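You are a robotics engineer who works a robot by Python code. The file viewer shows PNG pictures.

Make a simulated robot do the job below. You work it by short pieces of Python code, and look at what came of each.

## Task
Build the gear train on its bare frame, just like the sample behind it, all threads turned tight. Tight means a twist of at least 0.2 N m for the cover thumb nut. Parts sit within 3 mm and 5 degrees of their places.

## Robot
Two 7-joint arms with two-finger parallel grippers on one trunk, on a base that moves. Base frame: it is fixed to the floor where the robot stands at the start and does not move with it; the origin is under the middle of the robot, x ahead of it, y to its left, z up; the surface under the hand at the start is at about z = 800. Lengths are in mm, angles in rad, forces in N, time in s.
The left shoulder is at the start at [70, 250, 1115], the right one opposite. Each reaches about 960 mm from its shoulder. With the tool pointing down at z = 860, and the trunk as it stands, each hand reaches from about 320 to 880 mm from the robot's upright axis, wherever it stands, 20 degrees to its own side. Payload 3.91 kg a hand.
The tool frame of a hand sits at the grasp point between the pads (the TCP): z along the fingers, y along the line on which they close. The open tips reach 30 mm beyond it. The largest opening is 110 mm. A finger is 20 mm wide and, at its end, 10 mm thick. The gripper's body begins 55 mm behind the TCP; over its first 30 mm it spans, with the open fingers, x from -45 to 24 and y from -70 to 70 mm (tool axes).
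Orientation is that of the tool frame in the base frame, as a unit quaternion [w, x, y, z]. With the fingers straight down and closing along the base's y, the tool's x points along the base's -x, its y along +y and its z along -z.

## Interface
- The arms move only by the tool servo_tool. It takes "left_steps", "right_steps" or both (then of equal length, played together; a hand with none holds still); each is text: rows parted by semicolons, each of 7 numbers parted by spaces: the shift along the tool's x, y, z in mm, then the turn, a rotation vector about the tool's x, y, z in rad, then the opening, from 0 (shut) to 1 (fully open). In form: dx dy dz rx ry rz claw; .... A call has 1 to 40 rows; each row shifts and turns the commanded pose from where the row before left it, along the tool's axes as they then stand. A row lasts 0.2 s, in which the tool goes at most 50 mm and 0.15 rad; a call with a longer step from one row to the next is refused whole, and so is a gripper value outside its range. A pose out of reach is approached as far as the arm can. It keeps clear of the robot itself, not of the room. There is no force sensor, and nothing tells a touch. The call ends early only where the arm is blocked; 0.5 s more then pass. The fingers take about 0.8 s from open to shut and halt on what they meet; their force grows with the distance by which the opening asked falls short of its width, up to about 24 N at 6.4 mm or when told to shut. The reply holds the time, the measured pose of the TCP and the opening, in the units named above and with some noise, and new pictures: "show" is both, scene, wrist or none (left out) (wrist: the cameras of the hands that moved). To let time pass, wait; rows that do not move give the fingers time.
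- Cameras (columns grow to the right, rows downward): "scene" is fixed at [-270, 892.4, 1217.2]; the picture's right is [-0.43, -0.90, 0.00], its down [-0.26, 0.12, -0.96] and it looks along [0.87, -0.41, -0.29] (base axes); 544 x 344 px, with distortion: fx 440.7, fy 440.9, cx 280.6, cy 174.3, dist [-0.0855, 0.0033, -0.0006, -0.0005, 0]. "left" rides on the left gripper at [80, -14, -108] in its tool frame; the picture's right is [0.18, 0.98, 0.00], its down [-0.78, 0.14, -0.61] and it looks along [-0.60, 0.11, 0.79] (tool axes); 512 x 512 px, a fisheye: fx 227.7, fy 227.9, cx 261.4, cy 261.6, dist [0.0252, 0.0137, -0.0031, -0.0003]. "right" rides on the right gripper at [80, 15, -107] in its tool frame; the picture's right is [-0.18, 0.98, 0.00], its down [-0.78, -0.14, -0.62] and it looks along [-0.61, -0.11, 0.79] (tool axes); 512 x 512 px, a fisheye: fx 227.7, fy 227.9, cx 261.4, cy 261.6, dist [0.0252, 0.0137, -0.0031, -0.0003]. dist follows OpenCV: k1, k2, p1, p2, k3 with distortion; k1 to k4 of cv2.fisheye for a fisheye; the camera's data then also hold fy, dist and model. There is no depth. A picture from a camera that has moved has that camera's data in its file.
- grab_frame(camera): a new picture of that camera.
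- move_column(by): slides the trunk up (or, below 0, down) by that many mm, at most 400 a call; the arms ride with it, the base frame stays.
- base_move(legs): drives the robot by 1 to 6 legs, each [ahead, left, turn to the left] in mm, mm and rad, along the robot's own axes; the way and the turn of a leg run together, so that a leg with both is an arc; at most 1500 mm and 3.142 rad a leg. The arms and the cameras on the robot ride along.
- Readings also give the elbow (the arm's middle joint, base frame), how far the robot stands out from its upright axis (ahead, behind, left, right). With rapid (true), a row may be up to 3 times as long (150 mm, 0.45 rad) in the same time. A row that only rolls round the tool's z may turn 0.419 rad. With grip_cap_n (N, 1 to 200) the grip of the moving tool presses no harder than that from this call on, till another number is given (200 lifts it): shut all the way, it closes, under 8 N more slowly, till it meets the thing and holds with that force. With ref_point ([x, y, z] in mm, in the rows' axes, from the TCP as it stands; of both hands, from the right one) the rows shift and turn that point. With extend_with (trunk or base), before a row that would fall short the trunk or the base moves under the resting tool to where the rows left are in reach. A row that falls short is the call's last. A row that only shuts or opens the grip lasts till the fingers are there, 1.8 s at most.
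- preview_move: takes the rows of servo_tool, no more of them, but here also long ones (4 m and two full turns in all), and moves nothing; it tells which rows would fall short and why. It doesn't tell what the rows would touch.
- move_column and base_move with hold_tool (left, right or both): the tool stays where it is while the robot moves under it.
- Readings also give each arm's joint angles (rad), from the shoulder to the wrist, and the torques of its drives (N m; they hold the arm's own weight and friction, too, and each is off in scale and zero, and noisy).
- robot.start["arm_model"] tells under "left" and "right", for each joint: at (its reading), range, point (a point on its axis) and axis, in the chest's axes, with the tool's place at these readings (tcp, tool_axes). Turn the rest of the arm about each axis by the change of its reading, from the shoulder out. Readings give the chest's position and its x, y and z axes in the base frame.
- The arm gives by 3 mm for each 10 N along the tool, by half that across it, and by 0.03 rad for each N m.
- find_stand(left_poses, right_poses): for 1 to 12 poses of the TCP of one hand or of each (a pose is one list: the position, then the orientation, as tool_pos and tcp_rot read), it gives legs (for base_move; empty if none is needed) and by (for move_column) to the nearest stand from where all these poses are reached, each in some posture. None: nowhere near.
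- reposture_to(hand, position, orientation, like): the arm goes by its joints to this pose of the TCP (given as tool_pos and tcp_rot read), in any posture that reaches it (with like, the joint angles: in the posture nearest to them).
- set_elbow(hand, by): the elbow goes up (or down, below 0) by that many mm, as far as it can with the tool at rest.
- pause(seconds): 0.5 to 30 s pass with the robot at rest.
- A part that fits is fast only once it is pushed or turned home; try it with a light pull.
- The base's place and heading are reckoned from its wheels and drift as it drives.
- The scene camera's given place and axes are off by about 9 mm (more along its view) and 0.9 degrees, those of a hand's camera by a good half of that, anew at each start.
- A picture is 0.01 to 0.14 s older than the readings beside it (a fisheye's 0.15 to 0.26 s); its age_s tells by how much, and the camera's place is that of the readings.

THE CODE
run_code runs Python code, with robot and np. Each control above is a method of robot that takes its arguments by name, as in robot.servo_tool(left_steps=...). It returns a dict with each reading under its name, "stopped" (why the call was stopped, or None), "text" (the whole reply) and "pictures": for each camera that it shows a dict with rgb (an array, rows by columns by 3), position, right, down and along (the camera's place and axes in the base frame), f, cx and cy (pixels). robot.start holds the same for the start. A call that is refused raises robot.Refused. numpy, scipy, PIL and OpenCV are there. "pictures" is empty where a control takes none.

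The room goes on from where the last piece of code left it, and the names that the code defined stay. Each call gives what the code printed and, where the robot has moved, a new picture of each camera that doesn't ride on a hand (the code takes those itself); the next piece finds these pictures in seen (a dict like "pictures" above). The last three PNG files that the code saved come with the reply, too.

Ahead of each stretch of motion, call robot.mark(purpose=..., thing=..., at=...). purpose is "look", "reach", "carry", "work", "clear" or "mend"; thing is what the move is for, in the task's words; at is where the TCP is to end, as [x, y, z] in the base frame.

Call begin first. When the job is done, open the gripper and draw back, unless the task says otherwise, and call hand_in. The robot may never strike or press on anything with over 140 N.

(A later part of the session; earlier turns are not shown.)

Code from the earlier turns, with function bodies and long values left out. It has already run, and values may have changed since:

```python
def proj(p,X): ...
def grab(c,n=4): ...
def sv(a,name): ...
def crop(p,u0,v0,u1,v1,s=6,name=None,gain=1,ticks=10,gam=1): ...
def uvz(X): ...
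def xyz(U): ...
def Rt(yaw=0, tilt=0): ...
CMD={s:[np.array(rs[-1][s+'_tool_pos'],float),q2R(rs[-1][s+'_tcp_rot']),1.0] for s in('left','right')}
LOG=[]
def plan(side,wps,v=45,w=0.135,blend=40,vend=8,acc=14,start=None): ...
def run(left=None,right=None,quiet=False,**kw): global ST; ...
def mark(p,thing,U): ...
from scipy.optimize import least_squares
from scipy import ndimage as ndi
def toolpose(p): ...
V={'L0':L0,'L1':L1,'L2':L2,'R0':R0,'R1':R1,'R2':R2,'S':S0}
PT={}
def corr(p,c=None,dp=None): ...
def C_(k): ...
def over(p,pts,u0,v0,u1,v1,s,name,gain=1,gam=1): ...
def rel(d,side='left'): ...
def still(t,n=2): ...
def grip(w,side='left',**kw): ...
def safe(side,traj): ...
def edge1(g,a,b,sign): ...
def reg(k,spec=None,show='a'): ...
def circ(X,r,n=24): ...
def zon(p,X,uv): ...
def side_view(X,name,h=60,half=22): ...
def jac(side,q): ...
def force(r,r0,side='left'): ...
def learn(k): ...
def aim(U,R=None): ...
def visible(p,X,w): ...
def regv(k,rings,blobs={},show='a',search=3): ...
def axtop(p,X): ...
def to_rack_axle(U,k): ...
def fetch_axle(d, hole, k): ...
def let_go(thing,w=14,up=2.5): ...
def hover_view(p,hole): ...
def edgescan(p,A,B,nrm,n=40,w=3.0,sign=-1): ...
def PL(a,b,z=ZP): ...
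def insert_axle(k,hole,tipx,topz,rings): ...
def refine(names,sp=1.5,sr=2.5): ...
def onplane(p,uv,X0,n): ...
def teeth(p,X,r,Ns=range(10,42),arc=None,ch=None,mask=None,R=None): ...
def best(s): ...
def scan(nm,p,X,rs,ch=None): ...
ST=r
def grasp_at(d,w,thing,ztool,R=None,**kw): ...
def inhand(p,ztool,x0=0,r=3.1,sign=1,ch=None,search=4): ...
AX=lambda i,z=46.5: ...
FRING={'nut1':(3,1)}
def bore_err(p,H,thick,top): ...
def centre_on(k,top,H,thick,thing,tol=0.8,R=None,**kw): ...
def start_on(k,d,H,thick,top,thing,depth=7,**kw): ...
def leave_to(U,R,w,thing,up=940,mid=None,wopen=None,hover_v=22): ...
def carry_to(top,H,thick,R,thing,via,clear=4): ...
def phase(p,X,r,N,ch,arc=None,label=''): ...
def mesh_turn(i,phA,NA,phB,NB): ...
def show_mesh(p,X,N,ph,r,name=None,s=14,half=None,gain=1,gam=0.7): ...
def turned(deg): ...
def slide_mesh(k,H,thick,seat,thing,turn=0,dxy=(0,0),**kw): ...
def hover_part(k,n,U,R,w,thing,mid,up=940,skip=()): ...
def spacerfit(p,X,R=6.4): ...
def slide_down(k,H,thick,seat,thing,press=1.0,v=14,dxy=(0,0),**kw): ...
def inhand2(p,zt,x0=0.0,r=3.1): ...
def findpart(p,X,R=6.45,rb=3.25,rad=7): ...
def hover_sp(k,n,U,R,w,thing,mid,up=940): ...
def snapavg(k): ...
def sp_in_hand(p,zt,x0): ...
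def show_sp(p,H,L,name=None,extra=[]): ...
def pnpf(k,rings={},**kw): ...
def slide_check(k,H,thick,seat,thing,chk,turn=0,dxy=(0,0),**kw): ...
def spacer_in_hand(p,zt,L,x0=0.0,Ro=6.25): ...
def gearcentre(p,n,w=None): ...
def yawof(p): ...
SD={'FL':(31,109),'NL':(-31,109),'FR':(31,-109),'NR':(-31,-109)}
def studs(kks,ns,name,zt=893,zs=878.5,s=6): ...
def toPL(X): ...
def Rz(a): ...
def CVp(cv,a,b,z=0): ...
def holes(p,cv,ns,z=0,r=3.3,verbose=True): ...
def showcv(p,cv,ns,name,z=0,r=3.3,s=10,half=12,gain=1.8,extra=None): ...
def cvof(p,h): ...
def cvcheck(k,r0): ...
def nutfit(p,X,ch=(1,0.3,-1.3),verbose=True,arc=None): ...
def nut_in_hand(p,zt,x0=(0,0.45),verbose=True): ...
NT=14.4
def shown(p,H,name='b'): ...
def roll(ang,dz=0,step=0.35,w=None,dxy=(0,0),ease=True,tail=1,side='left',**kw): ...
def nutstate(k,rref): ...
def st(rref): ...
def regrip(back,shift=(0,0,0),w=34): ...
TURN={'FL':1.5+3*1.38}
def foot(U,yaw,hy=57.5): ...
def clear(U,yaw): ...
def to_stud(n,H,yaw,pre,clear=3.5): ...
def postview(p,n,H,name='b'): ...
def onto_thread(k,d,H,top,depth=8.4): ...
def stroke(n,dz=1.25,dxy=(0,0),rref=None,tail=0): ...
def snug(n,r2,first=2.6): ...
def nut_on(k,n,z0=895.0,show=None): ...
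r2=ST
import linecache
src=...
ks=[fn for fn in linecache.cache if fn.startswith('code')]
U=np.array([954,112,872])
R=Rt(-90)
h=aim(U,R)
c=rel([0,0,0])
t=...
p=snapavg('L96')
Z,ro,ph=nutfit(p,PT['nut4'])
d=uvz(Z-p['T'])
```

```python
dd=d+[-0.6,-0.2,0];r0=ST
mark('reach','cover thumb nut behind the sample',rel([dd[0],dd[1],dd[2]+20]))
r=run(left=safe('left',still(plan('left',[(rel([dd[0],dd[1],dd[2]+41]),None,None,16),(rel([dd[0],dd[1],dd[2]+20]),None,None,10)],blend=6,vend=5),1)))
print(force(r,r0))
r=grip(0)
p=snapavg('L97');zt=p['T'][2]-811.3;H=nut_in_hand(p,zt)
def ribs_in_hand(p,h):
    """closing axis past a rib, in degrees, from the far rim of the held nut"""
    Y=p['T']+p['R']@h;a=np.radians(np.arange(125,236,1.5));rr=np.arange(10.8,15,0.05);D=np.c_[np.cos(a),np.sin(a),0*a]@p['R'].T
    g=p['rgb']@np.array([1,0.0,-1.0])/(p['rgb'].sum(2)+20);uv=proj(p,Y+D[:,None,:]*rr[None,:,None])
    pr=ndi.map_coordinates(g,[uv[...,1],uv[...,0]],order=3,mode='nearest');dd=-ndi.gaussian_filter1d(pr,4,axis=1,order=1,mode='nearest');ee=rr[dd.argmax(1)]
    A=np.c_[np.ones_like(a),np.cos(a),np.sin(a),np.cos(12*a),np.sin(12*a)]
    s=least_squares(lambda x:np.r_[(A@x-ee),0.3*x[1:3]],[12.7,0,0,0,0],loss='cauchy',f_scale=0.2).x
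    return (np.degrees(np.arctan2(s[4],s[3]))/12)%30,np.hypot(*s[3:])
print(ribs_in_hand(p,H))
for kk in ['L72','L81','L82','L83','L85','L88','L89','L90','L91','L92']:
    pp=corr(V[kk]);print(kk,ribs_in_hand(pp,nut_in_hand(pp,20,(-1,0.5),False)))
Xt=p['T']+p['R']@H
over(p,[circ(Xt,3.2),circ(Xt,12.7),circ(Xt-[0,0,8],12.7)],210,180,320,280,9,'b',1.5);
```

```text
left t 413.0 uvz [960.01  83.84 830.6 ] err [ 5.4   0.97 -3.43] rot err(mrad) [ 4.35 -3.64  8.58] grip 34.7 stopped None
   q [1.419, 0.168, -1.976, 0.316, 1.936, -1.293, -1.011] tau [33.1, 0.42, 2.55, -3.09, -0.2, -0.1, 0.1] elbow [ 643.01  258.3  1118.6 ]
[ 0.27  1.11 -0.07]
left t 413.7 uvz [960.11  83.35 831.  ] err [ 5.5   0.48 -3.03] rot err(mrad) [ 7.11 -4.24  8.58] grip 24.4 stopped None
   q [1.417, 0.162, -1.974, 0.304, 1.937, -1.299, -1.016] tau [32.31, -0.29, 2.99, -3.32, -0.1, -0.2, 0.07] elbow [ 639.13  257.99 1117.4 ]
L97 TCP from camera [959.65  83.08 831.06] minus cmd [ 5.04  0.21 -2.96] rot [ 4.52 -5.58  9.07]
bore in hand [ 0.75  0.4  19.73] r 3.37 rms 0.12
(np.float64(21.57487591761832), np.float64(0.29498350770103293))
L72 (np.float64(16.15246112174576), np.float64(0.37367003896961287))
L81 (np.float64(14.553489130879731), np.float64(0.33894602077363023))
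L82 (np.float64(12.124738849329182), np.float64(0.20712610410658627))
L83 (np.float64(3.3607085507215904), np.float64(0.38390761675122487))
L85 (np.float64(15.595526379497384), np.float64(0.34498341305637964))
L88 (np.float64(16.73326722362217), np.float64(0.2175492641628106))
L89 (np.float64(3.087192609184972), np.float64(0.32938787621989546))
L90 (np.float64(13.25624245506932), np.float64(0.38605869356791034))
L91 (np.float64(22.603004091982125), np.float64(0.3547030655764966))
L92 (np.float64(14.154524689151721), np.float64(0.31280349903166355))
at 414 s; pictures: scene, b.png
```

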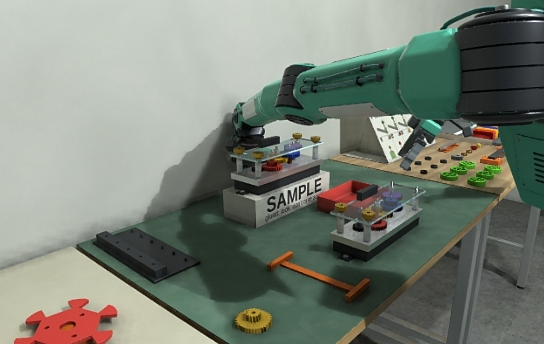

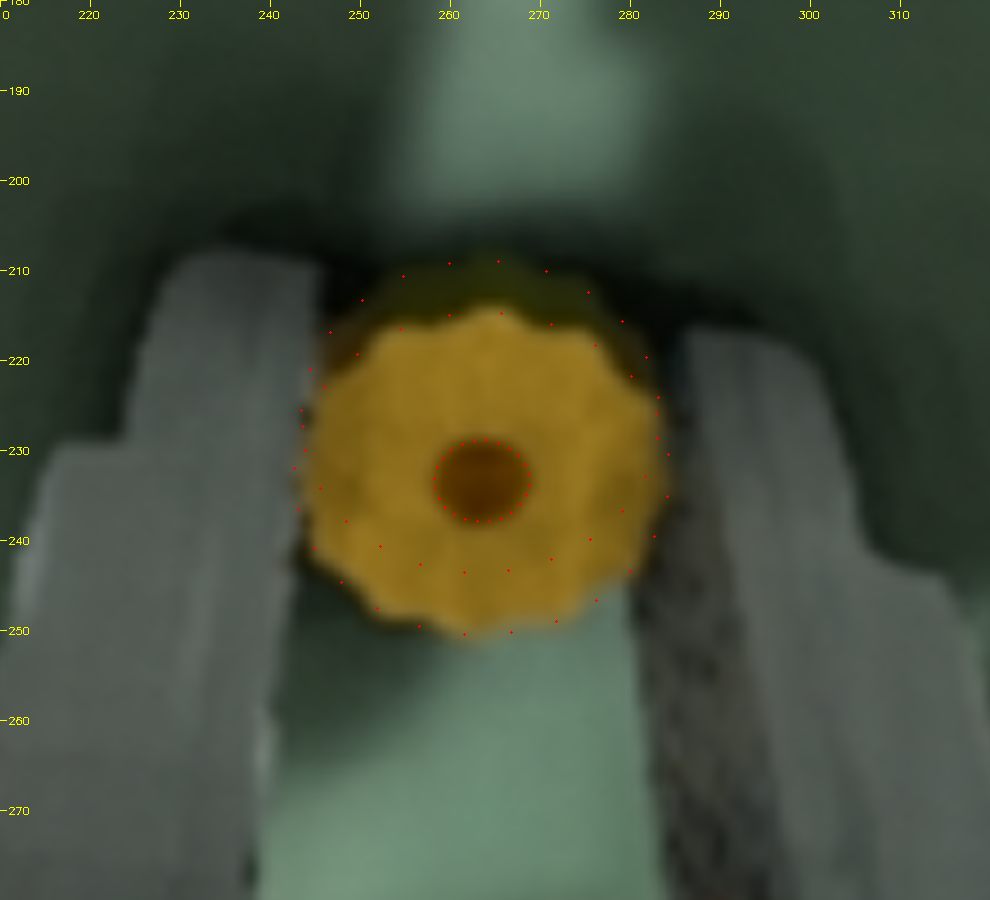

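```python
c=rel([0,0,0]);top=PL(*SD['FR'],893);R=Rt(28)
U=uvz(top+[0,0,3.5]-R@(np.array(H)+[0,0,NT]));h=aim(U,R)
tl=plan('left',[((c[0]-2,c[1]+2,c[2]+18),None,None,12),((951,100,900),None,None,22),((951,100,1036),None,None,30),((770,60,1036),Rt(-60),None),((h[0][0],h[0][1],h[0][2]+30),h[1],None),(h[0],None,None,12)],blend=18)
tr=plan('right',[((600,-262,950),Rt(12,30),None)],v=22)
print(len(tl),len(tr));safe('left',tl);safe('right',tr)
mark('carry','cover thumb nut onto its stud',U)
r=run(left=still(tl),right=tr)
k='L98';p=pnpf(k,FRING);H=nut_in_hand(p,H[2],H[:2]);print(bore_err(p,H,NT,top))
shown(p,H);postview(p,'FR',H,'a');
```

```text
27 7
left t 420.2 uvz [579.51   1.52 929.1 ] err [ 3.23  1.25 -4.66] rot err(mrad) [ 1.17  0.01 -2.08] grip 24.4 stopped None
   q [1.983, 0.26, -2.236, 1.871, 1.854, -0.953, 2.297] tau [23.95, 0.5, 8.03, -2.52, -0.07, -0.15, 0.06] elbow [ 632.25  306.07 1332.6 ]
right t 420.2 uvz [ 601.35 -260.42  951.4 ] err [1.35 1.58 1.4 ] rot err(mrad) [6.39 0.16 7.48] grip 109.9 stopped None
   q [1.134, 0.834, -1.176, 1.861, -1.995, 1.206, -2.812] tau [18.92, 4.93, 9.56, 3.34, -0.21, -0.27, -0.12] elbow [ 175.31 -441.23 1068.6 ]
L98 pnp TCP [577.97  -1.14 927.95] minus cmd [ 1.69 -1.41 -5.81] tilt [ 1.39 -0.96 -0.33] corr [ 0.02 -2.79  1.18  0.3   0.46 -1.09] {'near': (40, 0.05), 'far': (22, 0.08), 'right': (20, 0.03)} {'nut1': [0.4, -0.2]}
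bore in hand [ 0.78  0.41 19.73] r 3.26 rms 0.10
[ 0.48  1.48 -0.83]
at 420 s; pictures: scene, b.png, a.png
```

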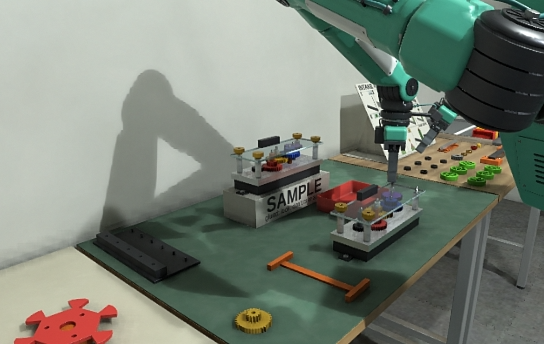

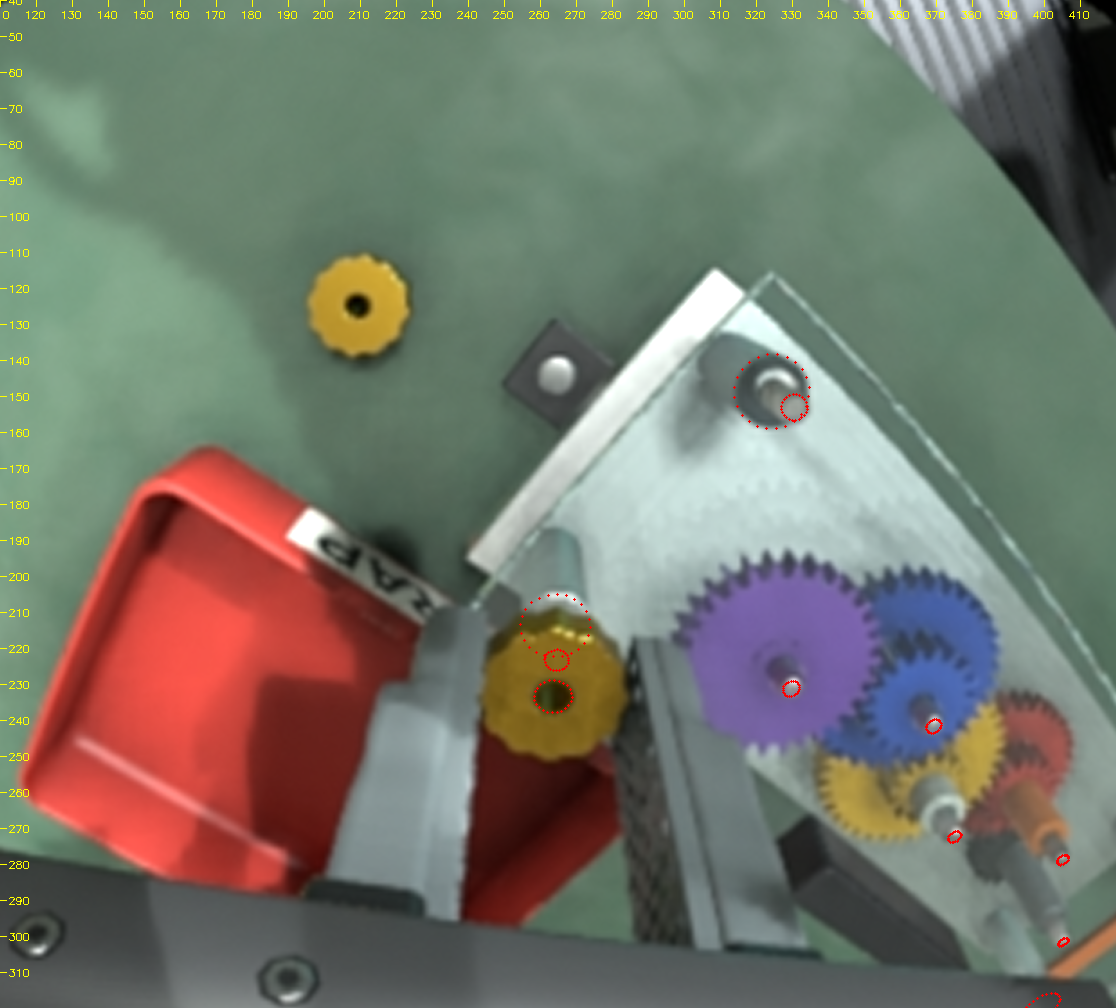

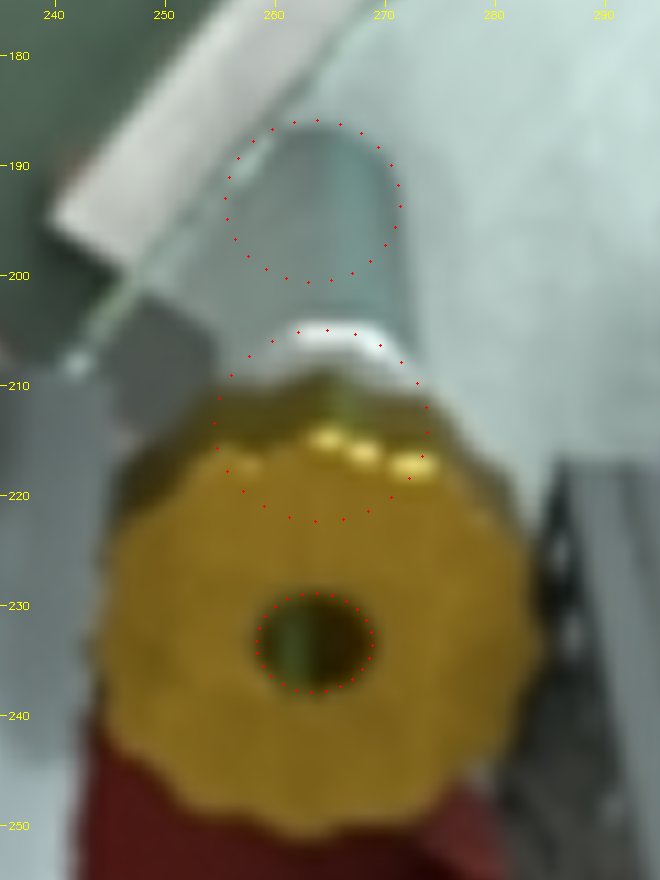

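```python
R=turned(28);Hn=np.array(H)+[0,0,NT];dR=uvz((R-CMD['left'][1])@Hn);d=bore_err(p,H,NT,top)-dR
mark('carry','cover thumb nut onto its stud',uvz(p['T'])+[d[0],d[1],0.7])
run(left=still(plan('left',[(rel([d[0],d[1],0.7]),R,None)],v=45,vend=3)),quiet=True)
k='L99';p=pnpf(k,FRING)
k,d=centre_on(k,top,H,NT,'cover thumb nut onto its stud',tol=1.1);p=C_(k);postview(p,'FR',H,'a')
if np.hypot(*d[:2])<1.1:
    k,e_,F,h2,r0=onto_thread(k,d*[0.7,0.7,1],H,top);print(ST['left_joint angles'])
```

```text
L99 pnp TCP [579.27   1.17 929.15] minus cmd [ 2.69 -1.08 -5.31] tilt [ 1.56 -3.08  0.64] corr [-0.01  0.29 -0.23 -0.15 -0.56 -0.4 ] {'near': (34, 0.1), 'right': (20, 0.1)} {'nut1': [0.0, -0.0]}
bore to top [-1.07 -0.34 -2.02]
L99c pnp TCP [579.01   0.76 928.35] minus cmd [ 3.51 -1.15 -5.6 ] tilt [ 2.96 -2.68  1.1 ] corr [ 2.83  0.02  0.09  0.07 -0.31  0.94] {'near': (34, 0.13), 'right': (20, 0.04)} {'nut1': [-0.0, -0.0]}
bore to top [-0.8   0.02 -1.22]
L99cs pnp TCP [578.07   0.93 920.46] minus cmd [ 3.12 -1.   -3.87] tilt [ 1.41 -2.35  1.62] corr [ 0.45 -1.07 -0.98 -0.09 -0.04  0.04] {'near': (30, 0.13), 'right': (20, 0.09)} {'nut1': [0.0, -0.0]}
bore in hand [ 1.01  0.54 19.73] r 3.20 rms 0.35
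force [-1.86  0.5  -5.26] bore to top [ 0.15 -0.09  6.67]
[2.009, 0.227, -2.29, 1.876, 1.873, -0.89, 2.787]
at 424 s; pictures: scene, a.png
```

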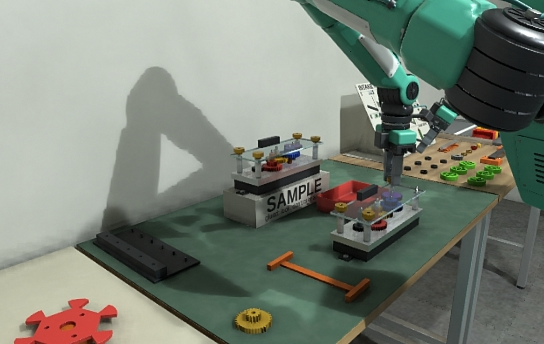

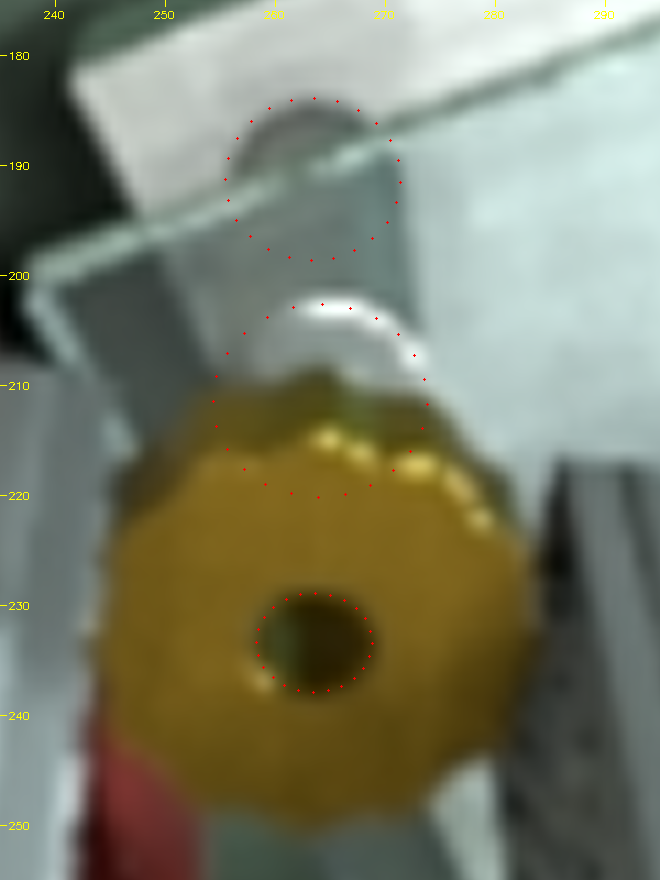

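```python
H=h2;KN=[100]
def inh(tag=''):
    k='L%d'%KN[0];KN[0]+=1
    V[k]=grab('left',4);V[k]['cmd']=[np.copy(x) for x in CMD['left']];pp=corr(V[k]);h=nut_in_hand(pp,20.3,(0,0.5),False);ph,am=ribs_in_hand(pp,h)
    print('   ',k,tag,'bore',h[:2],'phase %.1f amp %.2f'%(ph,am));return k,ph
mark('work','cover thumb nut: screw tight',rel([0,0,-3]))
inh('start');stroke('FR',dz=0.9,rref=r0,tail=1);inh('end')
r=regrip(np.radians(326),(0,0,1.8));st(r0);r2=ST;inh('start')
stroke('FR',dz=0.95,rref=r2,tail=1);inh('end')
r=regrip(np.radians(326),(0,0,0.2));st(r0);r2=ST;inh('start')
stroke('FR',dz=0.95,rref=r2,tail=2);k,_=inh('end');nut_on(k,'FR',897.5);print(TURN)
```

```text
L100 start bore [0.68 0.6 ] phase 22.2 amp 0.25
t 427.5 z 919.9 cmd 923.4 q7 -2.80 tau7 0.14 F [ 1.27  2.36 -1.04] grip 24.4 None
    L101 end bore [0.08 0.5 ] phase 18.4 amp 0.30
t 432.0 z 920.8 cmd 925.2 q7 2.85 tau7 0.06 F [-0.7  -0.61  0.69] grip 24.4 None
    L102 start bore [1.62 0.51] phase 16.7 amp 0.36
t 435.6 z 920.8 cmd 924.3 q7 -2.83 tau7 0.09 F [ 1.9  -1.3   0.15] grip 24.4 None
    L103 end bore [1.3  0.53] phase 16.8 amp 0.34
t 440.2 z 918.3 cmd 924.5 q7 2.83 tau7 0.11 F [-1.44 -1.06 -2.46] grip 25.0 None
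    L104 start bore [1.73 0.43] phase 12.5 amp 0.41
t 443.9 z 919.1 cmd 923.5 q7 -2.84 tau7 0.05 F [2.46 3.56 3.18] grip 24.3 None
    L105 end bore [0.23 0.39] phase 7.1 amp 0.29
L105 FR top z 898.2 side miss 0.16 in hand [ 0.62  0.31 19.65] TCP [577.61   0.96 917.83] rib -6.1 amp 0.32; yaw 90.6; closing axis 6.8 past a rib (15 is square)
{'FL': 27.87999999999999, 'NL': np.float64(28.847173063162586), 'FR': 17.071}
at 444 s; pictures: scene
```

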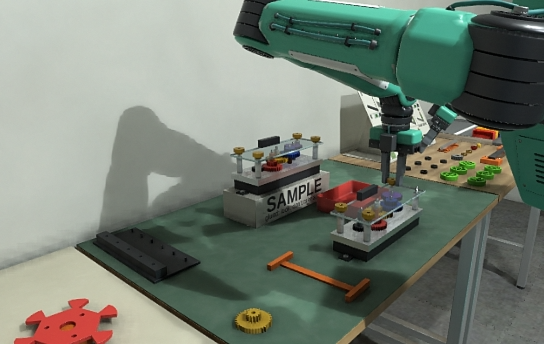

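```python
r=regrip(np.radians(326),(0,0,0.6));st(r0);r2=ST;inh('start')
stroke('FR',dz=0.95,rref=r2,tail=2);k,ph=inh('end');nut_on(k,'FR',896.8);print(TURN,ST['left_joint angles'])
```

```text
t 448.3 z 918.8 cmd 924.1 q7 2.82 tau7 0.05 F [-0.91 -0.32  0.85] grip 24.7 None
    L106 start bore [0.84 0.55] phase 3.9 amp 0.40
t 452.0 z 919.1 cmd 923.2 q7 -2.84 tau7 0.00 F [-1.27  3.69  0.02] grip 24.7 None
    L107 end bore [0.26 0.4 ] phase 1.3 amp 0.36
L107 FR top z 897.4 side miss 0.33 in hand [ 0.8  0.3 19.4] TCP [577.41   1.16 916.76] rib -0.1 amp 0.35; yaw 90.6; closing axis 0.6 past a rib (15 is square)
{'FL': 27.87999999999999, 'NL': np.float64(28.847173063162586), 'FR': 22.765} [1.747, 0.38, -1.983, 1.876, 1.627, -1.185, -2.84]
at 452 s; pictures: scene
```

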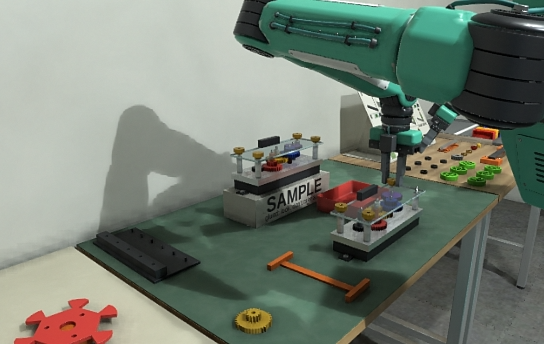

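```python
r=regrip(np.radians(314.5),(0,0,0.2));st(r0);r2=ST;k,ph0=inh('start')
REC=[]
def step(n,a,stp=0.2):
    roll(a,0.15*a,step=stp,tail=1,ease=False);TURN[n]+=a;tq=st(r2);k,ph=inh('%.2f'%TURN[n]);REC.append((TURN[n],0.055-tq,ph,ST['left_grip_width']));return 0.055-tq,ph
tq,ph=step('FR',1.2,0.3)
while ST['left_joint angles'][6]>-2.5:
    if tq>0.13 or abs((ph-ph0+15)%30-15)>3.5: break
    tq,ph=step('FR',0.36,0.18)
print(np.array(REC))
```

```text
t 456.4 z 916.2 cmd 923.4 q7 2.63 tau7 0.01 F [-3.46  2.88  0.83] grip 24.7 None
    L108 start bore [0.13 0.69] phase 18.0 amp 0.47
t 457.7 z 915.9 cmd 923.2 q7 1.45 tau7 0.03 F [0.08 3.55 3.13] grip 24.7 None
    L109 23.96 bore [0.06 0.57] phase 19.1 amp 0.32
t 458.4 z 915.9 cmd 923.1 q7 1.09 tau7 0.01 F [-1.39  4.36  2.32] grip 24.9 None
    L110 24.32 bore [-0.14  0.6 ] phase 16.9 amp 0.10
t 459.2 z 916.5 cmd 923.1 q7 0.73 tau7 -0.01 F [1.94 4.52 3.8 ] grip 24.9 None
    L111 24.68 bore [-0.27  0.63] phase 16.3 amp 0.32
t 460.2 z 916.5 cmd 923.0 q7 0.38 tau7 0.02 F [1.58 5.03 3.93] grip 24.9 None
    L112 25.04 bore [-0.4   0.67] phase 16.4 amp 0.35
t 461.3 z 915.6 cmd 923.0 q7 0.02 tau7 0.06 F [1.23 0.46 2.75] grip 24.6 None
    L113 25.40 bore [-2.26  0.49] phase 9.3 amp 0.32
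[[23.96  0.03 19.08 24.7 ]
 [24.32  0.04 16.95 24.9 ]
 [24.68  0.07 16.32 24.9 ]
 [25.04  0.04 16.41 24.9 ]
 [25.4  -0.    9.26 24.6 ]]
at 461 s; pictures: scene
```

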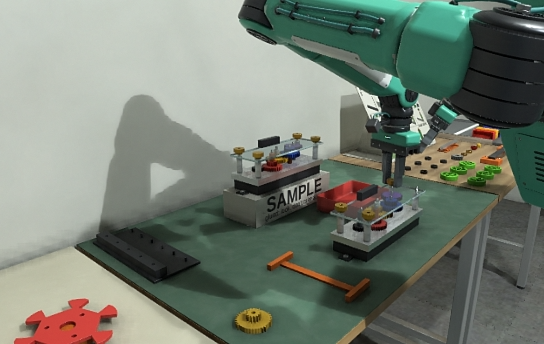

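```python
ph0=ph
while ST['left_joint angles'][6]>-2.6:
    tq,ph=step('FR',0.25,0.13)
    if tq>0.13 or abs((ph-ph0+15)%30-15)>5: break
    ph0=ph
print(np.array(REC))
sv(np.hstack([crop(V['L%d'%i],225,195,305,265,5,None,1.2) for i in range(KN[0]-3,KN[0])]),'a')
```

```text
t 462.0 z 915.9 cmd 922.9 q7 -0.23 tau7 -0.14 F [ 0.46 -0.05  2.86] grip 24.6 None
    L114 25.65 bore [-1.05  0.17] phase 29.7 amp 0.32
[[23.96  0.03 19.08 24.7 ]
 [24.32  0.04 16.95 24.9 ]
 [24.68  0.07 16.32 24.9 ]
 [25.04  0.04 16.41 24.9 ]
 [25.4  -0.    9.26 24.6 ]
 [25.65  0.2  29.72 24.6 ]]
at 462 s; pictures: scene, a.png
```

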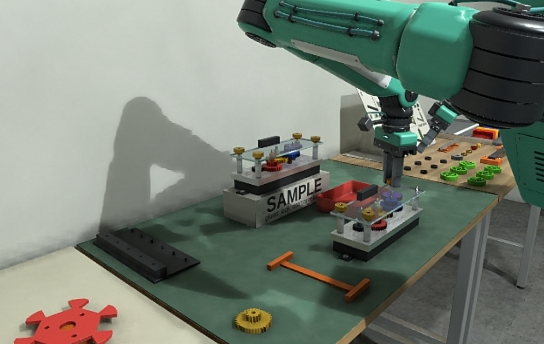

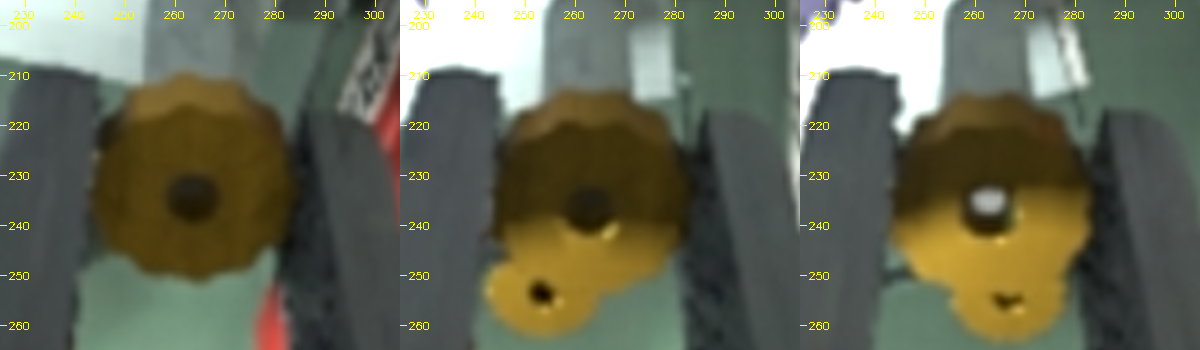

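```python
def wrib(k,ph):
    yc=np.degrees(np.arctan2(*(-uvz(V[k]['cmd'][1][:,0]))[[1,0]]));return (yc+90-ph+15)%30-15
for i in range(4):
    roll(0.13,0,step=0.13,tail=2,ease=False);tq=st(r2);k,ph=inh();print('      world rib %.1f'%wrib(k,ph))
for i in range(107,115):
    k='L%d'%i;pp=corr(V[k]);ph=ribs_in_hand(pp,nut_in_hand(pp,20.3,(0,0.5),False))[0];print(k,round(wrib(k,ph),1))
sv(np.hstack([crop(V['L%d'%i],225,195,305,265,4.5,None,1.2) for i in range(KN[0]-4,KN[0])]),'a')
```

```text
t 462.6 z 915.9 cmd 922.9 q7 -0.37 tau7 -0.14 F [-0.93 -0.55  4.49] grip 24.7 None
    L115  bore [-3.8  0.5] phase 26.5 amp 0.45
      world rib -5.5
t 463.3 z 916.2 cmd 922.9 q7 -0.50 tau7 -0.11 F [-2.82 -1.61  4.65] grip 24.6 None
    L116  bore [-2.89  0.29] phase 19.2 amp 0.23
      world rib -5.6
t 464.0 z 916.2 cmd 922.9 q7 -0.62 tau7 -0.15 F [-0.7  -0.09  2.43] grip 24.7 None
    L117  bore [0.32 0.87] phase 20.4 amp 0.04
      world rib -14.2
t 464.7 z 916.2 cmd 922.9 q7 -0.75 tau7 -0.19 F [-1.5  -1.14  1.7 ] grip 24.9 None
    L118  bore [-0.41 -0.9 ] phase 17.4 amp 0.02
      world rib 11.3
L107 -1.7
L108 -3.9
L109 -13.7
L110 -2.2
L111 7.8
L112 -12.9
L113 3.6
L114 -1.2
at 465 s; pictures: scene, a.png
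```

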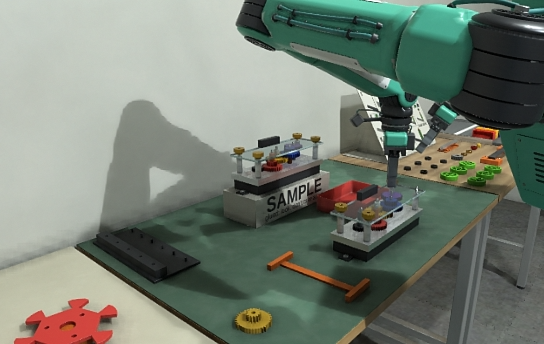

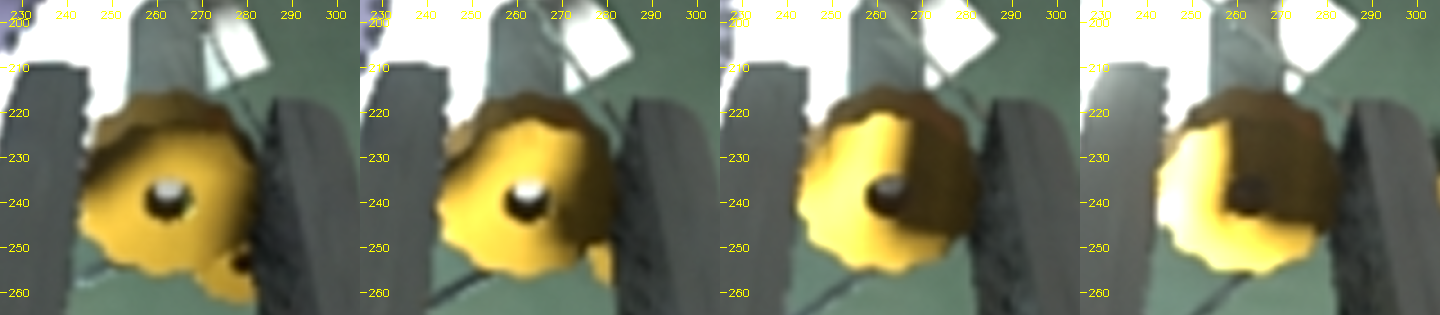

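```python
def ribfit(k,h0=None,zt=20.3,ht=8.0,show=False,amax=52):
    """nut outline in the hand's frame: far top rim and near bottom rim. Returns centre, phase, world rib angle"""
    p=corr(V[k]);rgb=p['rgb'];g=np.clip((rgb[...,0]-rgb[...,2])/(rgb.sum(2)+30),0,0.2)
    c=np.array([-1.0,0.5] if h0 is None else h0[:2],float)
    for it,wd in enumerate((4,1.6,1.2)):
        A=[];E=[];W_=[]
        for a0,z,j in((180,zt,0),(0,zt+ht,1)):
            a=np.radians(a0+np.arange(-amax,amax+.1,1.5));rr=12.7+np.arange(-wd-0.6,wd+0.6,0.05)
            P=np.stack([c[0]+np.outer(np.cos(a),rr),c[1]+np.outer(np.sin(a),rr),np.full((len(a),len(rr)),z)],-1)
            uv=proj(p,p['T']+P@p['R'].T);pr=ndi.map_coordinates(g,[uv[...,1],uv[...,0]],order=3,mode='nearest')
            dd=-ndi.gaussian_filter1d(pr,5,axis=1,order=1,mode='nearest')[:,12:-12];e_=rr[12:-12][dd.argmax(1)];w_=np.clip(dd.max(1)/np.median(dd.max(1)),0,1)
            A.append(np.c_[np.ones_like(a),np.cos(a),np.sin(a),np.cos(12*a),np.sin(12*a)]);E.append(e_);W_.append(w_)
        A=np.vstack(A);E=np.concatenate(E);W_=np.concatenate(W_)
        s=least_squares(lambda x:W_*(A@x-E),[12.7,0,0,0,0],loss='cauchy',f_scale=0.25).x;c=c+s[1:3]
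    ph=(np.degrees(np.arctan2(s[4],s[3]))/12)%30;w=wrib(k,ph)
    print(k,'centre',c,'r %.2f amp %.2f phase %.1f world rib %.1f'%(s[0],np.hypot(*s[3:]),ph,w));return c,ph,w
for kk in ['L81','L82','L83','L89','L90','L91','L92','L94']+['L%d'%i for i in range(107,119)]: ribfit(kk)
```

```text
L81 centre [-1.08  0.69] r 12.40 amp 0.34 phase 16.0 world rib -9.4
L82 centre [-2.47 -0.03] r 12.73 amp 0.31 phase 11.3 world rib -12.3
L83 centre [-0.83  0.32] r 12.55 amp 0.64 phase 3.3 world rib -10.9
L89 centre [-3.18  0.56] r 12.65 amp 0.33 phase 3.2 world rib -10.3
L90 centre [-4.32  0.68] r 13.32 amp 0.31 phase 13.1 world rib -8.7
L91 centre [-2.68  0.58] r 12.57 amp 0.33 phase 22.4 world rib -10.9
L92 centre [-1.61  0.66] r 13.23 amp 0.28 phase 14.3 world rib -9.3
L94 centre [0.25 0.57] r 12.51 amp 0.32 phase 17.9 world rib -10.4
L107 centre [0.58 0.28] r 12.12 amp 0.41 phase 1.6 world rib -2.0
L108 centre [-0.53  0.04] r 12.68 amp 0.40 phase 16.6 world rib -2.5
code169:11: RuntimeWarning: divide by zero encountered in divide
  dd=-ndi.gaussian_filter1d(pr,5,axis=1,order=1,mode='nearest')[:,12:-12];e_=rr[12:-12][dd.argmax(1)];w_=np.clip(dd.max(1)/np.median(dd.max(1)),0,1)
code169:11: RuntimeWarning: invalid value encountered in divide
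  dd=-ndi.gaussian_filter1d(pr,5,axis=1,order=1,mode='nearest')[:,12:-12];e_=rr[12:-12][dd.argmax(1)];w_=np.clip(dd.max(1)/np.median(dd.max(1)),0,1)
Traceback (most recent call last):
  File "code169", line 17, in <module>
    for kk in ['L81','L82','L83','L89','L90','L91','L92','L94']+['L%d'%i for i in range(107,119)]: ribfit(kk)
                                                                                                   ~~~~~~^^^^
  File "code169", line 14, in ribfit
    s=least_squares(lambda x:W_*(A@x-E),[12.7,0,0,0,0],loss='cauchy',f_scale=0.25).x;c=c+s[1:3]
      ~~~~~~~~~~~~~^^^^^^^^^^^^^^^^^^^^^^^^^^^^^^^^^^^^^^^^^^^^^^^^^^^^^^^^^^^^^^^
ValueError: Residuals are not finite in the initial point.
at 465 s; pictures: none, as the robot has not moved
```

```python
def ribfit(k,h0=None,zt=20.3,ht=8.0,amax=52,quiet=False,draw=None):
    p=corr(V[k]);rgb=p['rgb'];ch=np.clip((rgb[...,0]-rgb[...,2])/(rgb.sum(2)+30),-0.1,0.22)
    G=[ch*6,np.log(rgb.mean(2)+25)*0.6]
    c=np.array([-1.0,0.5] if h0 is None else h0[:2],float);r0_=12.7
    for it,wd in enumerate((3.5,1.4,1.1)):
        A=[];E=[];W_=[];PP=[]
        for a0,z in((180,zt),(0,zt+ht)):
            a=np.radians(a0+np.arange(-amax,amax+.1,1.5));rr=r0_+np.arange(-wd-0.6,wd+0.6,0.05)
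            P=np.stack([c[0]+np.outer(np.cos(a),rr),c[1]+np.outer(np.sin(a),rr),np.full((len(a),len(rr)),z)],-1)
            uv=proj(p,p['T']+P@p['R'].T);D=[ndi.gaussian_filter1d(ndi.map_coordinates(g,[uv[...,1],uv[...,0]],order=3,mode='nearest'),5,axis=1,order=1,mode='nearest')[:,12:-12] for g in G]
            dd=np.hypot(np.maximum(-D[0],0),D[1]);e_=rr[12:-12][dd.argmax(1)];w_=np.clip(dd.max(1)/(np.median(dd.max(1))+1e-9),0,1)
            A.append(np.c_[np.ones_like(a),np.cos(a),np.sin(a),np.cos(12*a),np.sin(12*a)]);E.append(e_);W_.append(w_)
            PP.append(p['T']+np.c_[c[0]+e_*np.cos(a),c[1]+e_*np.sin(a),0*a+z]@p['R'].T)
        A=np.vstack(A);E=np.concatenate(E);W_=np.concatenate(W_)
        s=least_squares(lambda x:W_*(A@x-E),[12.7,0,0,0,0],loss='cauchy',f_scale=0.25).x;c=c+s[1:3];r0_=np.clip(s[0],12.3,13.1)
    ph=(np.degrees(np.arctan2(s[4],s[3]))/12)%30;w=wrib(k,ph)
    if draw is not None: draw.append(over(p,PP,228,198,298,265,6,None,1.2))
    if not quiet: print(k,'centre',c,'r %.2f amp %.2f phase %.1f world rib %.1f'%(s[0],np.hypot(*s[3:]),ph,w))
    return c,ph,w
ims=[]
for kk in ['L%d'%i for i in range(111,119)]: ribfit(kk,draw=ims)
sv(np.vstack([np.hstack(ims[:4]),np.hstack(ims[4:])]),'a')
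for kk in ['L81','L82','L83','L89','L90','L91','L92','L930','L931','L94','L951']: ribfit(kk)
```

```text
L111 centre [-0.07  0.56] r 12.37 amp 0.30 phase 15.7 world rib 8.4
L112 centre [-0.11  0.42] r 12.33 amp 0.35 phase 15.6 world rib -12.1
L113 centre [-2.54  0.39] r 12.64 amp 0.35 phase 5.8 world rib 7.0
L114 centre [-3.08  0.36] r 12.60 amp 0.44 phase 4.1 world rib -5.6
L115 centre [-4.42  0.35] r 12.76 amp 0.38 phase 27.6 world rib -6.6
L116 centre [-4.71  0.05] r 12.73 amp 0.31 phase 21.0 world rib -7.4
L117 centre [-3.84  0.09] r 12.88 amp 0.31 phase 13.2 world rib -7.0
L118 centre [-4.09  0.38] r 12.94 amp 0.31 phase 8.7 world rib -9.9
L81 centre [-1.03  0.68] r 12.33 amp 0.34 phase 15.8 world rib -9.2
L82 centre [-2.34  0.07] r 12.85 amp 0.36 phase 12.1 world rib -13.1
L83 centre [-0.7   0.35] r 12.56 amp 0.62 phase 3.8 world rib -11.4
L89 centre [-3.13  0.55] r 12.56 amp 0.34 phase 3.0 world rib -10.0
L90 centre [-4.3   0.67] r 13.28 amp 0.31 phase 13.1 world rib -8.6
L91 centre [-2.64  0.56] r 12.49 amp 0.32 phase 22.4 world rib -10.9
L92 centre [-1.59  0.66] r 13.19 amp 0.27 phase 14.1 world rib -9.1
L930 centre [-0.96  0.65] r 13.19 amp 0.34 phase 8.7 world rib -9.4
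L931 centre [-0.87  0.89] r 13.01 amp 0.39 phase 3.7 world rib -10.1
L94 centre [0.31 0.59] r 12.42 amp 0.34 phase 18.6 world rib -11.0
L951 centre [2.24 0.29] r 12.13 amp 0.35 phase 17.8 world rib -10.2
at 465 s; pictures: a.png
```

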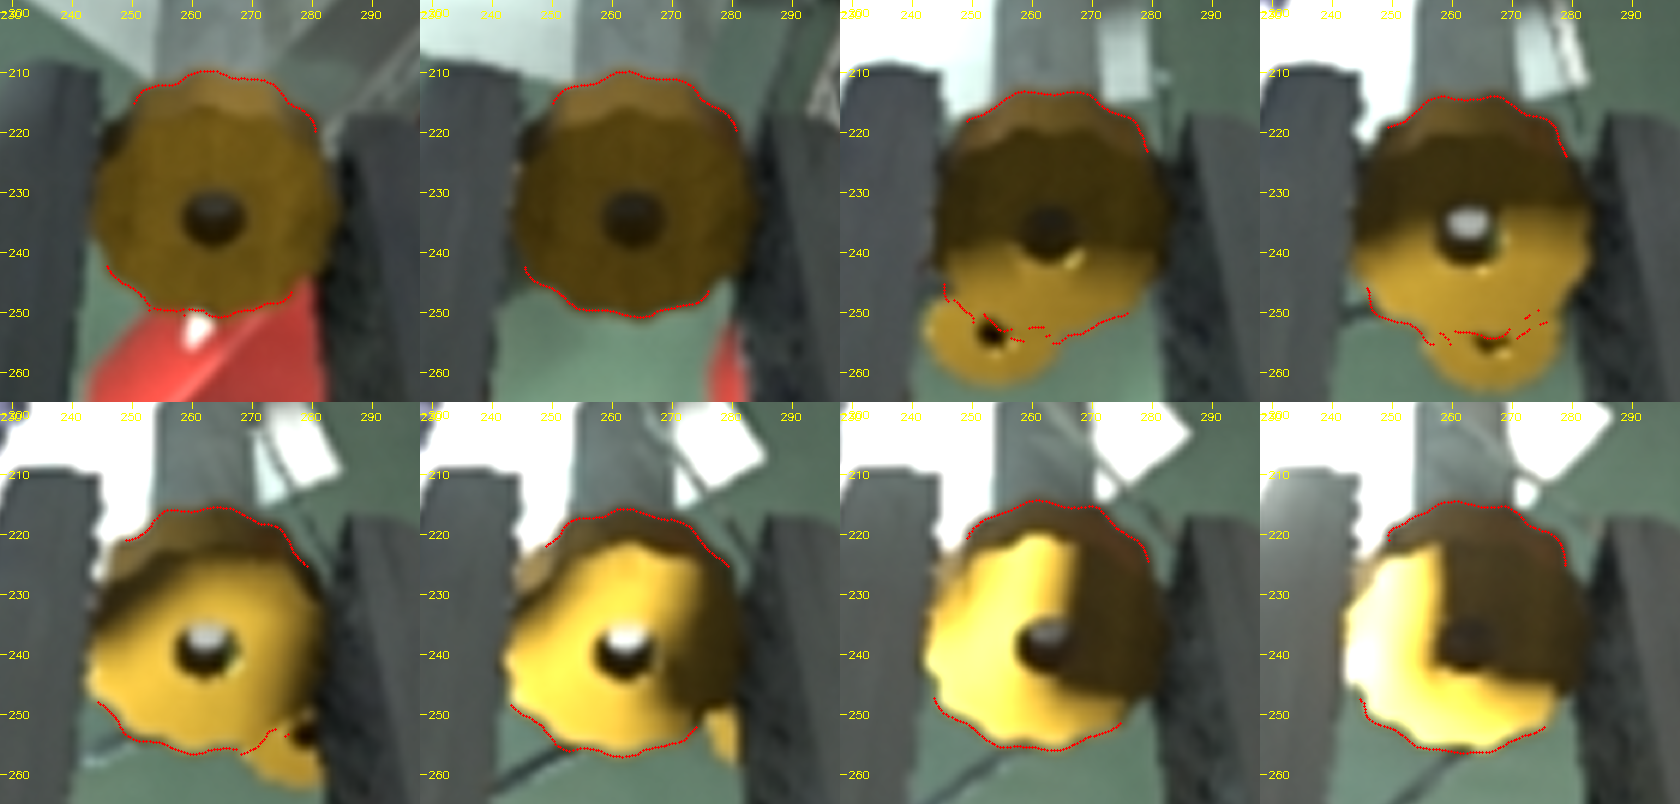

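```python
roll(1.1,0,step=0.3,tail=2);tq=st(r2);k,_=inh();ims=[];ribfit(k,h0=(-3,0.4),draw=ims)
roll(0.55,0,step=0.2,tail=2,ease=False);tq=st(r2);k,_=inh();ribfit(k,h0=(-3,0.4),draw=ims)
sv(np.hstack(ims),'a')
```

```text
t 466.2 z 917.3 cmd 922.9 q7 -1.85 tau7 -0.02 F [3.24 3.64 1.16] grip 24.7 None
    L119  bore [-0.35  0.52] phase 8.8 amp 0.41
L119 centre [-1.48  0.4 ] r 12.19 amp 0.37 phase 8.1 world rib -12.4
t 467.3 z 916.2 cmd 922.9 q7 -2.40 tau7 -0.11 F [ 4.33 -0.2   0.51] grip 25.0 None
    L120  bore [-0.85  0.41] phase 7.3 amp 0.25
L120 centre [-0.21  0.1 ] r 12.04 amp 0.31 phase 7.4 world rib -13.2
at 467 s; pictures: scene, a.png
```

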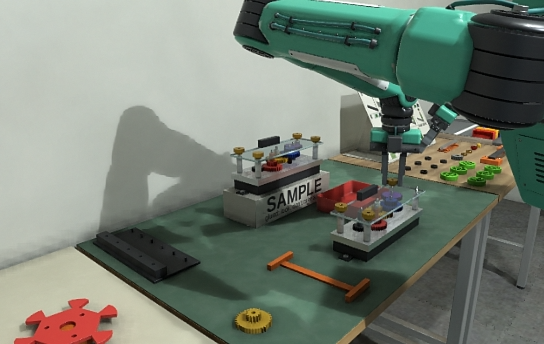

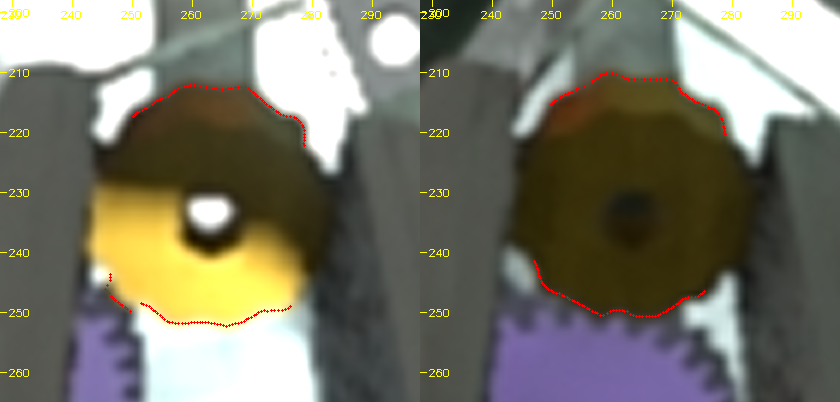

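```python
Z,ro,ph=nutfit(C_('L98'),PT['nut1'],arc=1);Z,ro,ph2=nutfit(C_('L99c'),PT['nut1'],arc=1)
yw=-90+((ph+15)+15)%30-15;print(yw)
let_go('cover thumb nut',w=35,up=3)
U=np.array([560.3,-74.5,853]);R=Rt(yw);h=aim(U,R);c=rel([0,0,0])
mark('reach','cover thumb nut',U)
t=plan('left',[((c[0],c[1],944),turned(20),None,20),((h[0][0]+3,h[0][1]+6,940),Rt(-135),None),((h[0][0],h[0][1],900),h[1],None),(h[0],None,None,18)],blend=14)
print(len(t))
r=run(left=safe('left',still(t)))
p=snapavg('L121');Z,ro,ph=nutfit(p,PT['nut1']);d=uvz(Z-p['T']);print(d,yawof(p))
over(p,[circ(Z,3.2),circ(Z,12.7)],120,20,420,310,3.5,'b',1.2);
```

```text
nut [560.61 -74.58 811.2 ] bore r 3.13 rms 0.15 rim r 12.59 off (-0.08 0.11) rib amp 0.24 dir -4.0
nut [560.24 -74.32 811.2 ] bore r 3.09 rms 0.09 rim r 12.55 off (0.22 -0.04) rib amp 0.27 dir -3.4
-79.01825607134778
25
left t 473.6 uvz [561.45 -73.55 849.8 ] err [ 3.53  1.14 -6.74] rot err(mrad) [ 0.18 -3.96  2.51] grip 35.1 stopped None
   q [1.721, 0.106, -2.143, 1.646, 1.695, -1.004, 0.508] tau [25.97, 1.18, 8.68, -1.13, -0.17, -0.09, 0.13] elbow [ 636.01  236.66 1236.3 ]
L121 TCP from camera [560.28 -74.82 848.12] minus cmd [ 2.37 -0.13 -8.42] rot [-1.28 -6.02  4.28]
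nut [560.76 -75.33 811.2 ] bore r 3.26 rms 0.09 rim r 12.57 off (0.07 0.13) rib amp 0.30 dir -4.2
[ -0.11  -1.15 -37.76] -78.9126176975172
at 474 s; pictures: scene, b.png
```

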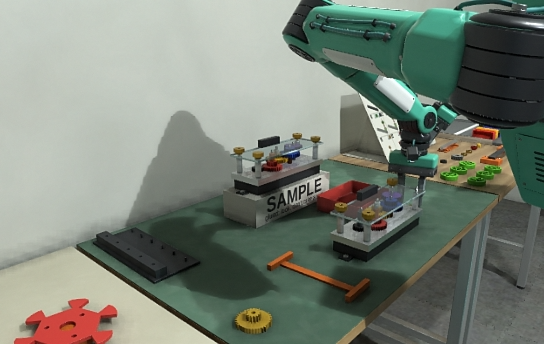

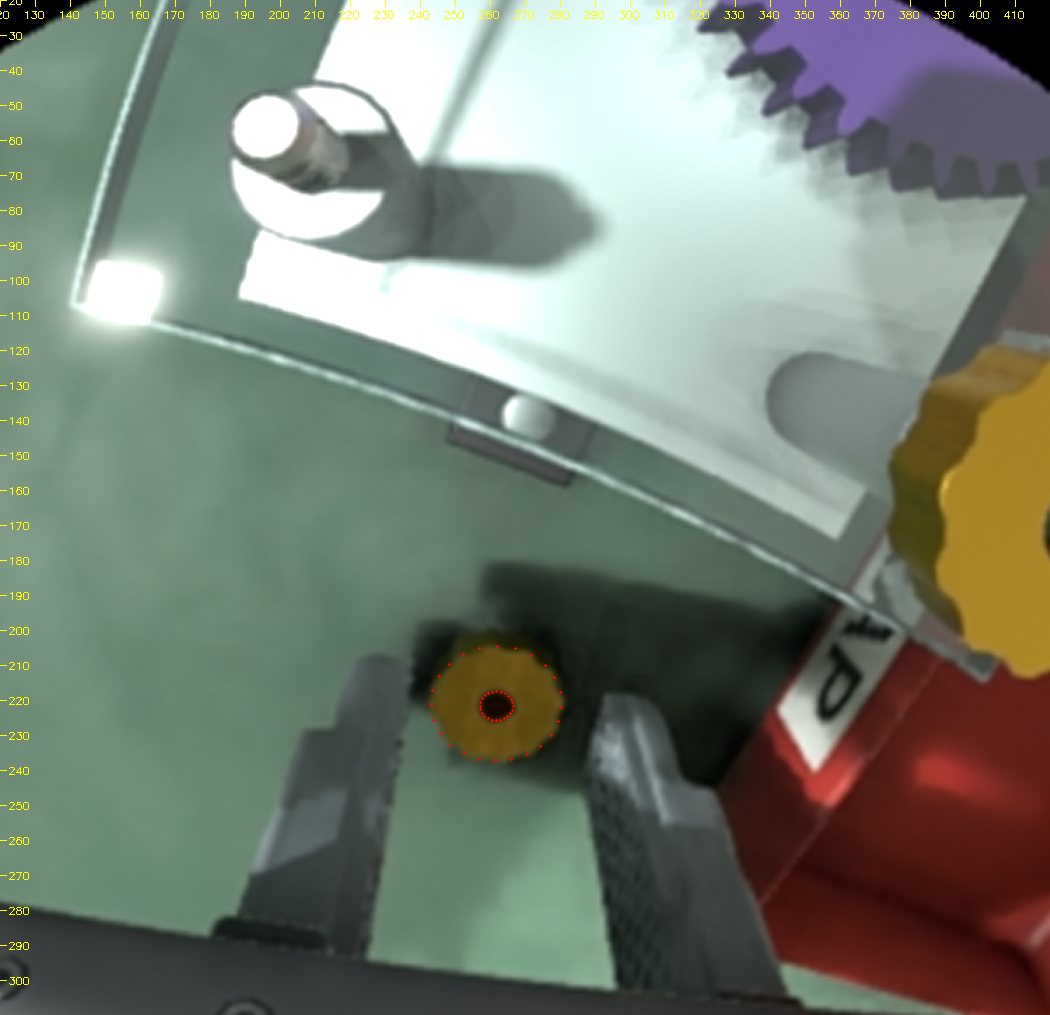

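```python
r=grasp_at(d-uvz(p['R']@[0,0.45,0]),33,'cover thumb nut',20.0)
p=snapavg('L122');zt=p['T'][2]-811.3;H=nut_in_hand(p,zt);ribfit('L122',H)
assert 24<r['left_grip_width']<25.5 and abs(H[0])<3
c=rel([0,0,0]);top=PL(*SD['NR'],893);R=Rt(46)
U=uvz(top+[0,0,3.5]-R@(np.array(H)+[0,0,NT]));h=aim(U,R);hU=h[0]+[0,1.0,1.5]
tl=plan('left',[((c[0],c[1],c[2]+18),None,None,14),((c[0]-4,c[1],945),Rt(-45),None),((hU[0],hU[1],hU[2]+17),h[1],None),(hU,None,None,10)],blend=14)
print(len(tl));mark('carry','cover thumb nut onto its stud',U)
r=run(left=safe('left',still(tl)))
k='L123';p=pnpf(k,{});H=nut_in_hand(p,H[2],H[:2]);print(bore_err(p,H,NT,top))
shown(p,H);postview(p,'NR',H,'a');
```

```text
left t 475.1 uvz [561.07 -75.36 832.5 ] err [ 3.7   0.57 -6.29] rot err(mrad) [ 1.75 -2.73  2.51] grip 24.4 stopped None
   q [1.71, 0.089, -2.168, 1.628, 1.698, -0.979, 0.506] tau [25.53, 0.09, 8.39, -1.16, -0.1, -0.16, 0.1] elbow [ 634.45  227.7  1227.  ]
L122 TCP from camera [560.51 -76.75 831.39] minus cmd [ 3.14 -0.82 -7.4 ] rot [ 0.75 -3.25  1.96]
bore in hand [ 0.3   0.42 20.64] r 3.26 rms 0.09
L122 centre [0.72 0.6 ] r 13.27 amp 0.28 phase 14.1 world rib -3.2
20
left t 479.6 uvz [517.64   2.02 929.8 ] err [ 3.83  0.53 -6.4 ] rot err(mrad) [ 1.47 -6.1   6.47] grip 24.4 stopped None
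   q [2.098, 0.12, -2.313, 1.995, 1.899, -0.799, 2.768] tau [22.44, 2.26, 6.73, -2.33, -0.2, -0.09, 0.01] elbow [ 597.73  260.7  1375.6 ]
L123 pnp TCP [516.29   0.4  929.52] minus cmd [ 2.48 -1.08 -6.68] tilt [ 3.56 -7.04  3.96] corr [-0.71  0.37  0.01  0.69 -0.24  0.04] {'near': (19, 0.18), 'right': (20, 0.1)} 
bore in hand [ 0.5   0.53 20.64] r 3.21 rms 0.12
[-0.2   0.27 -1.48]
at 480 s; pictures: scene, b.png, a.png
```

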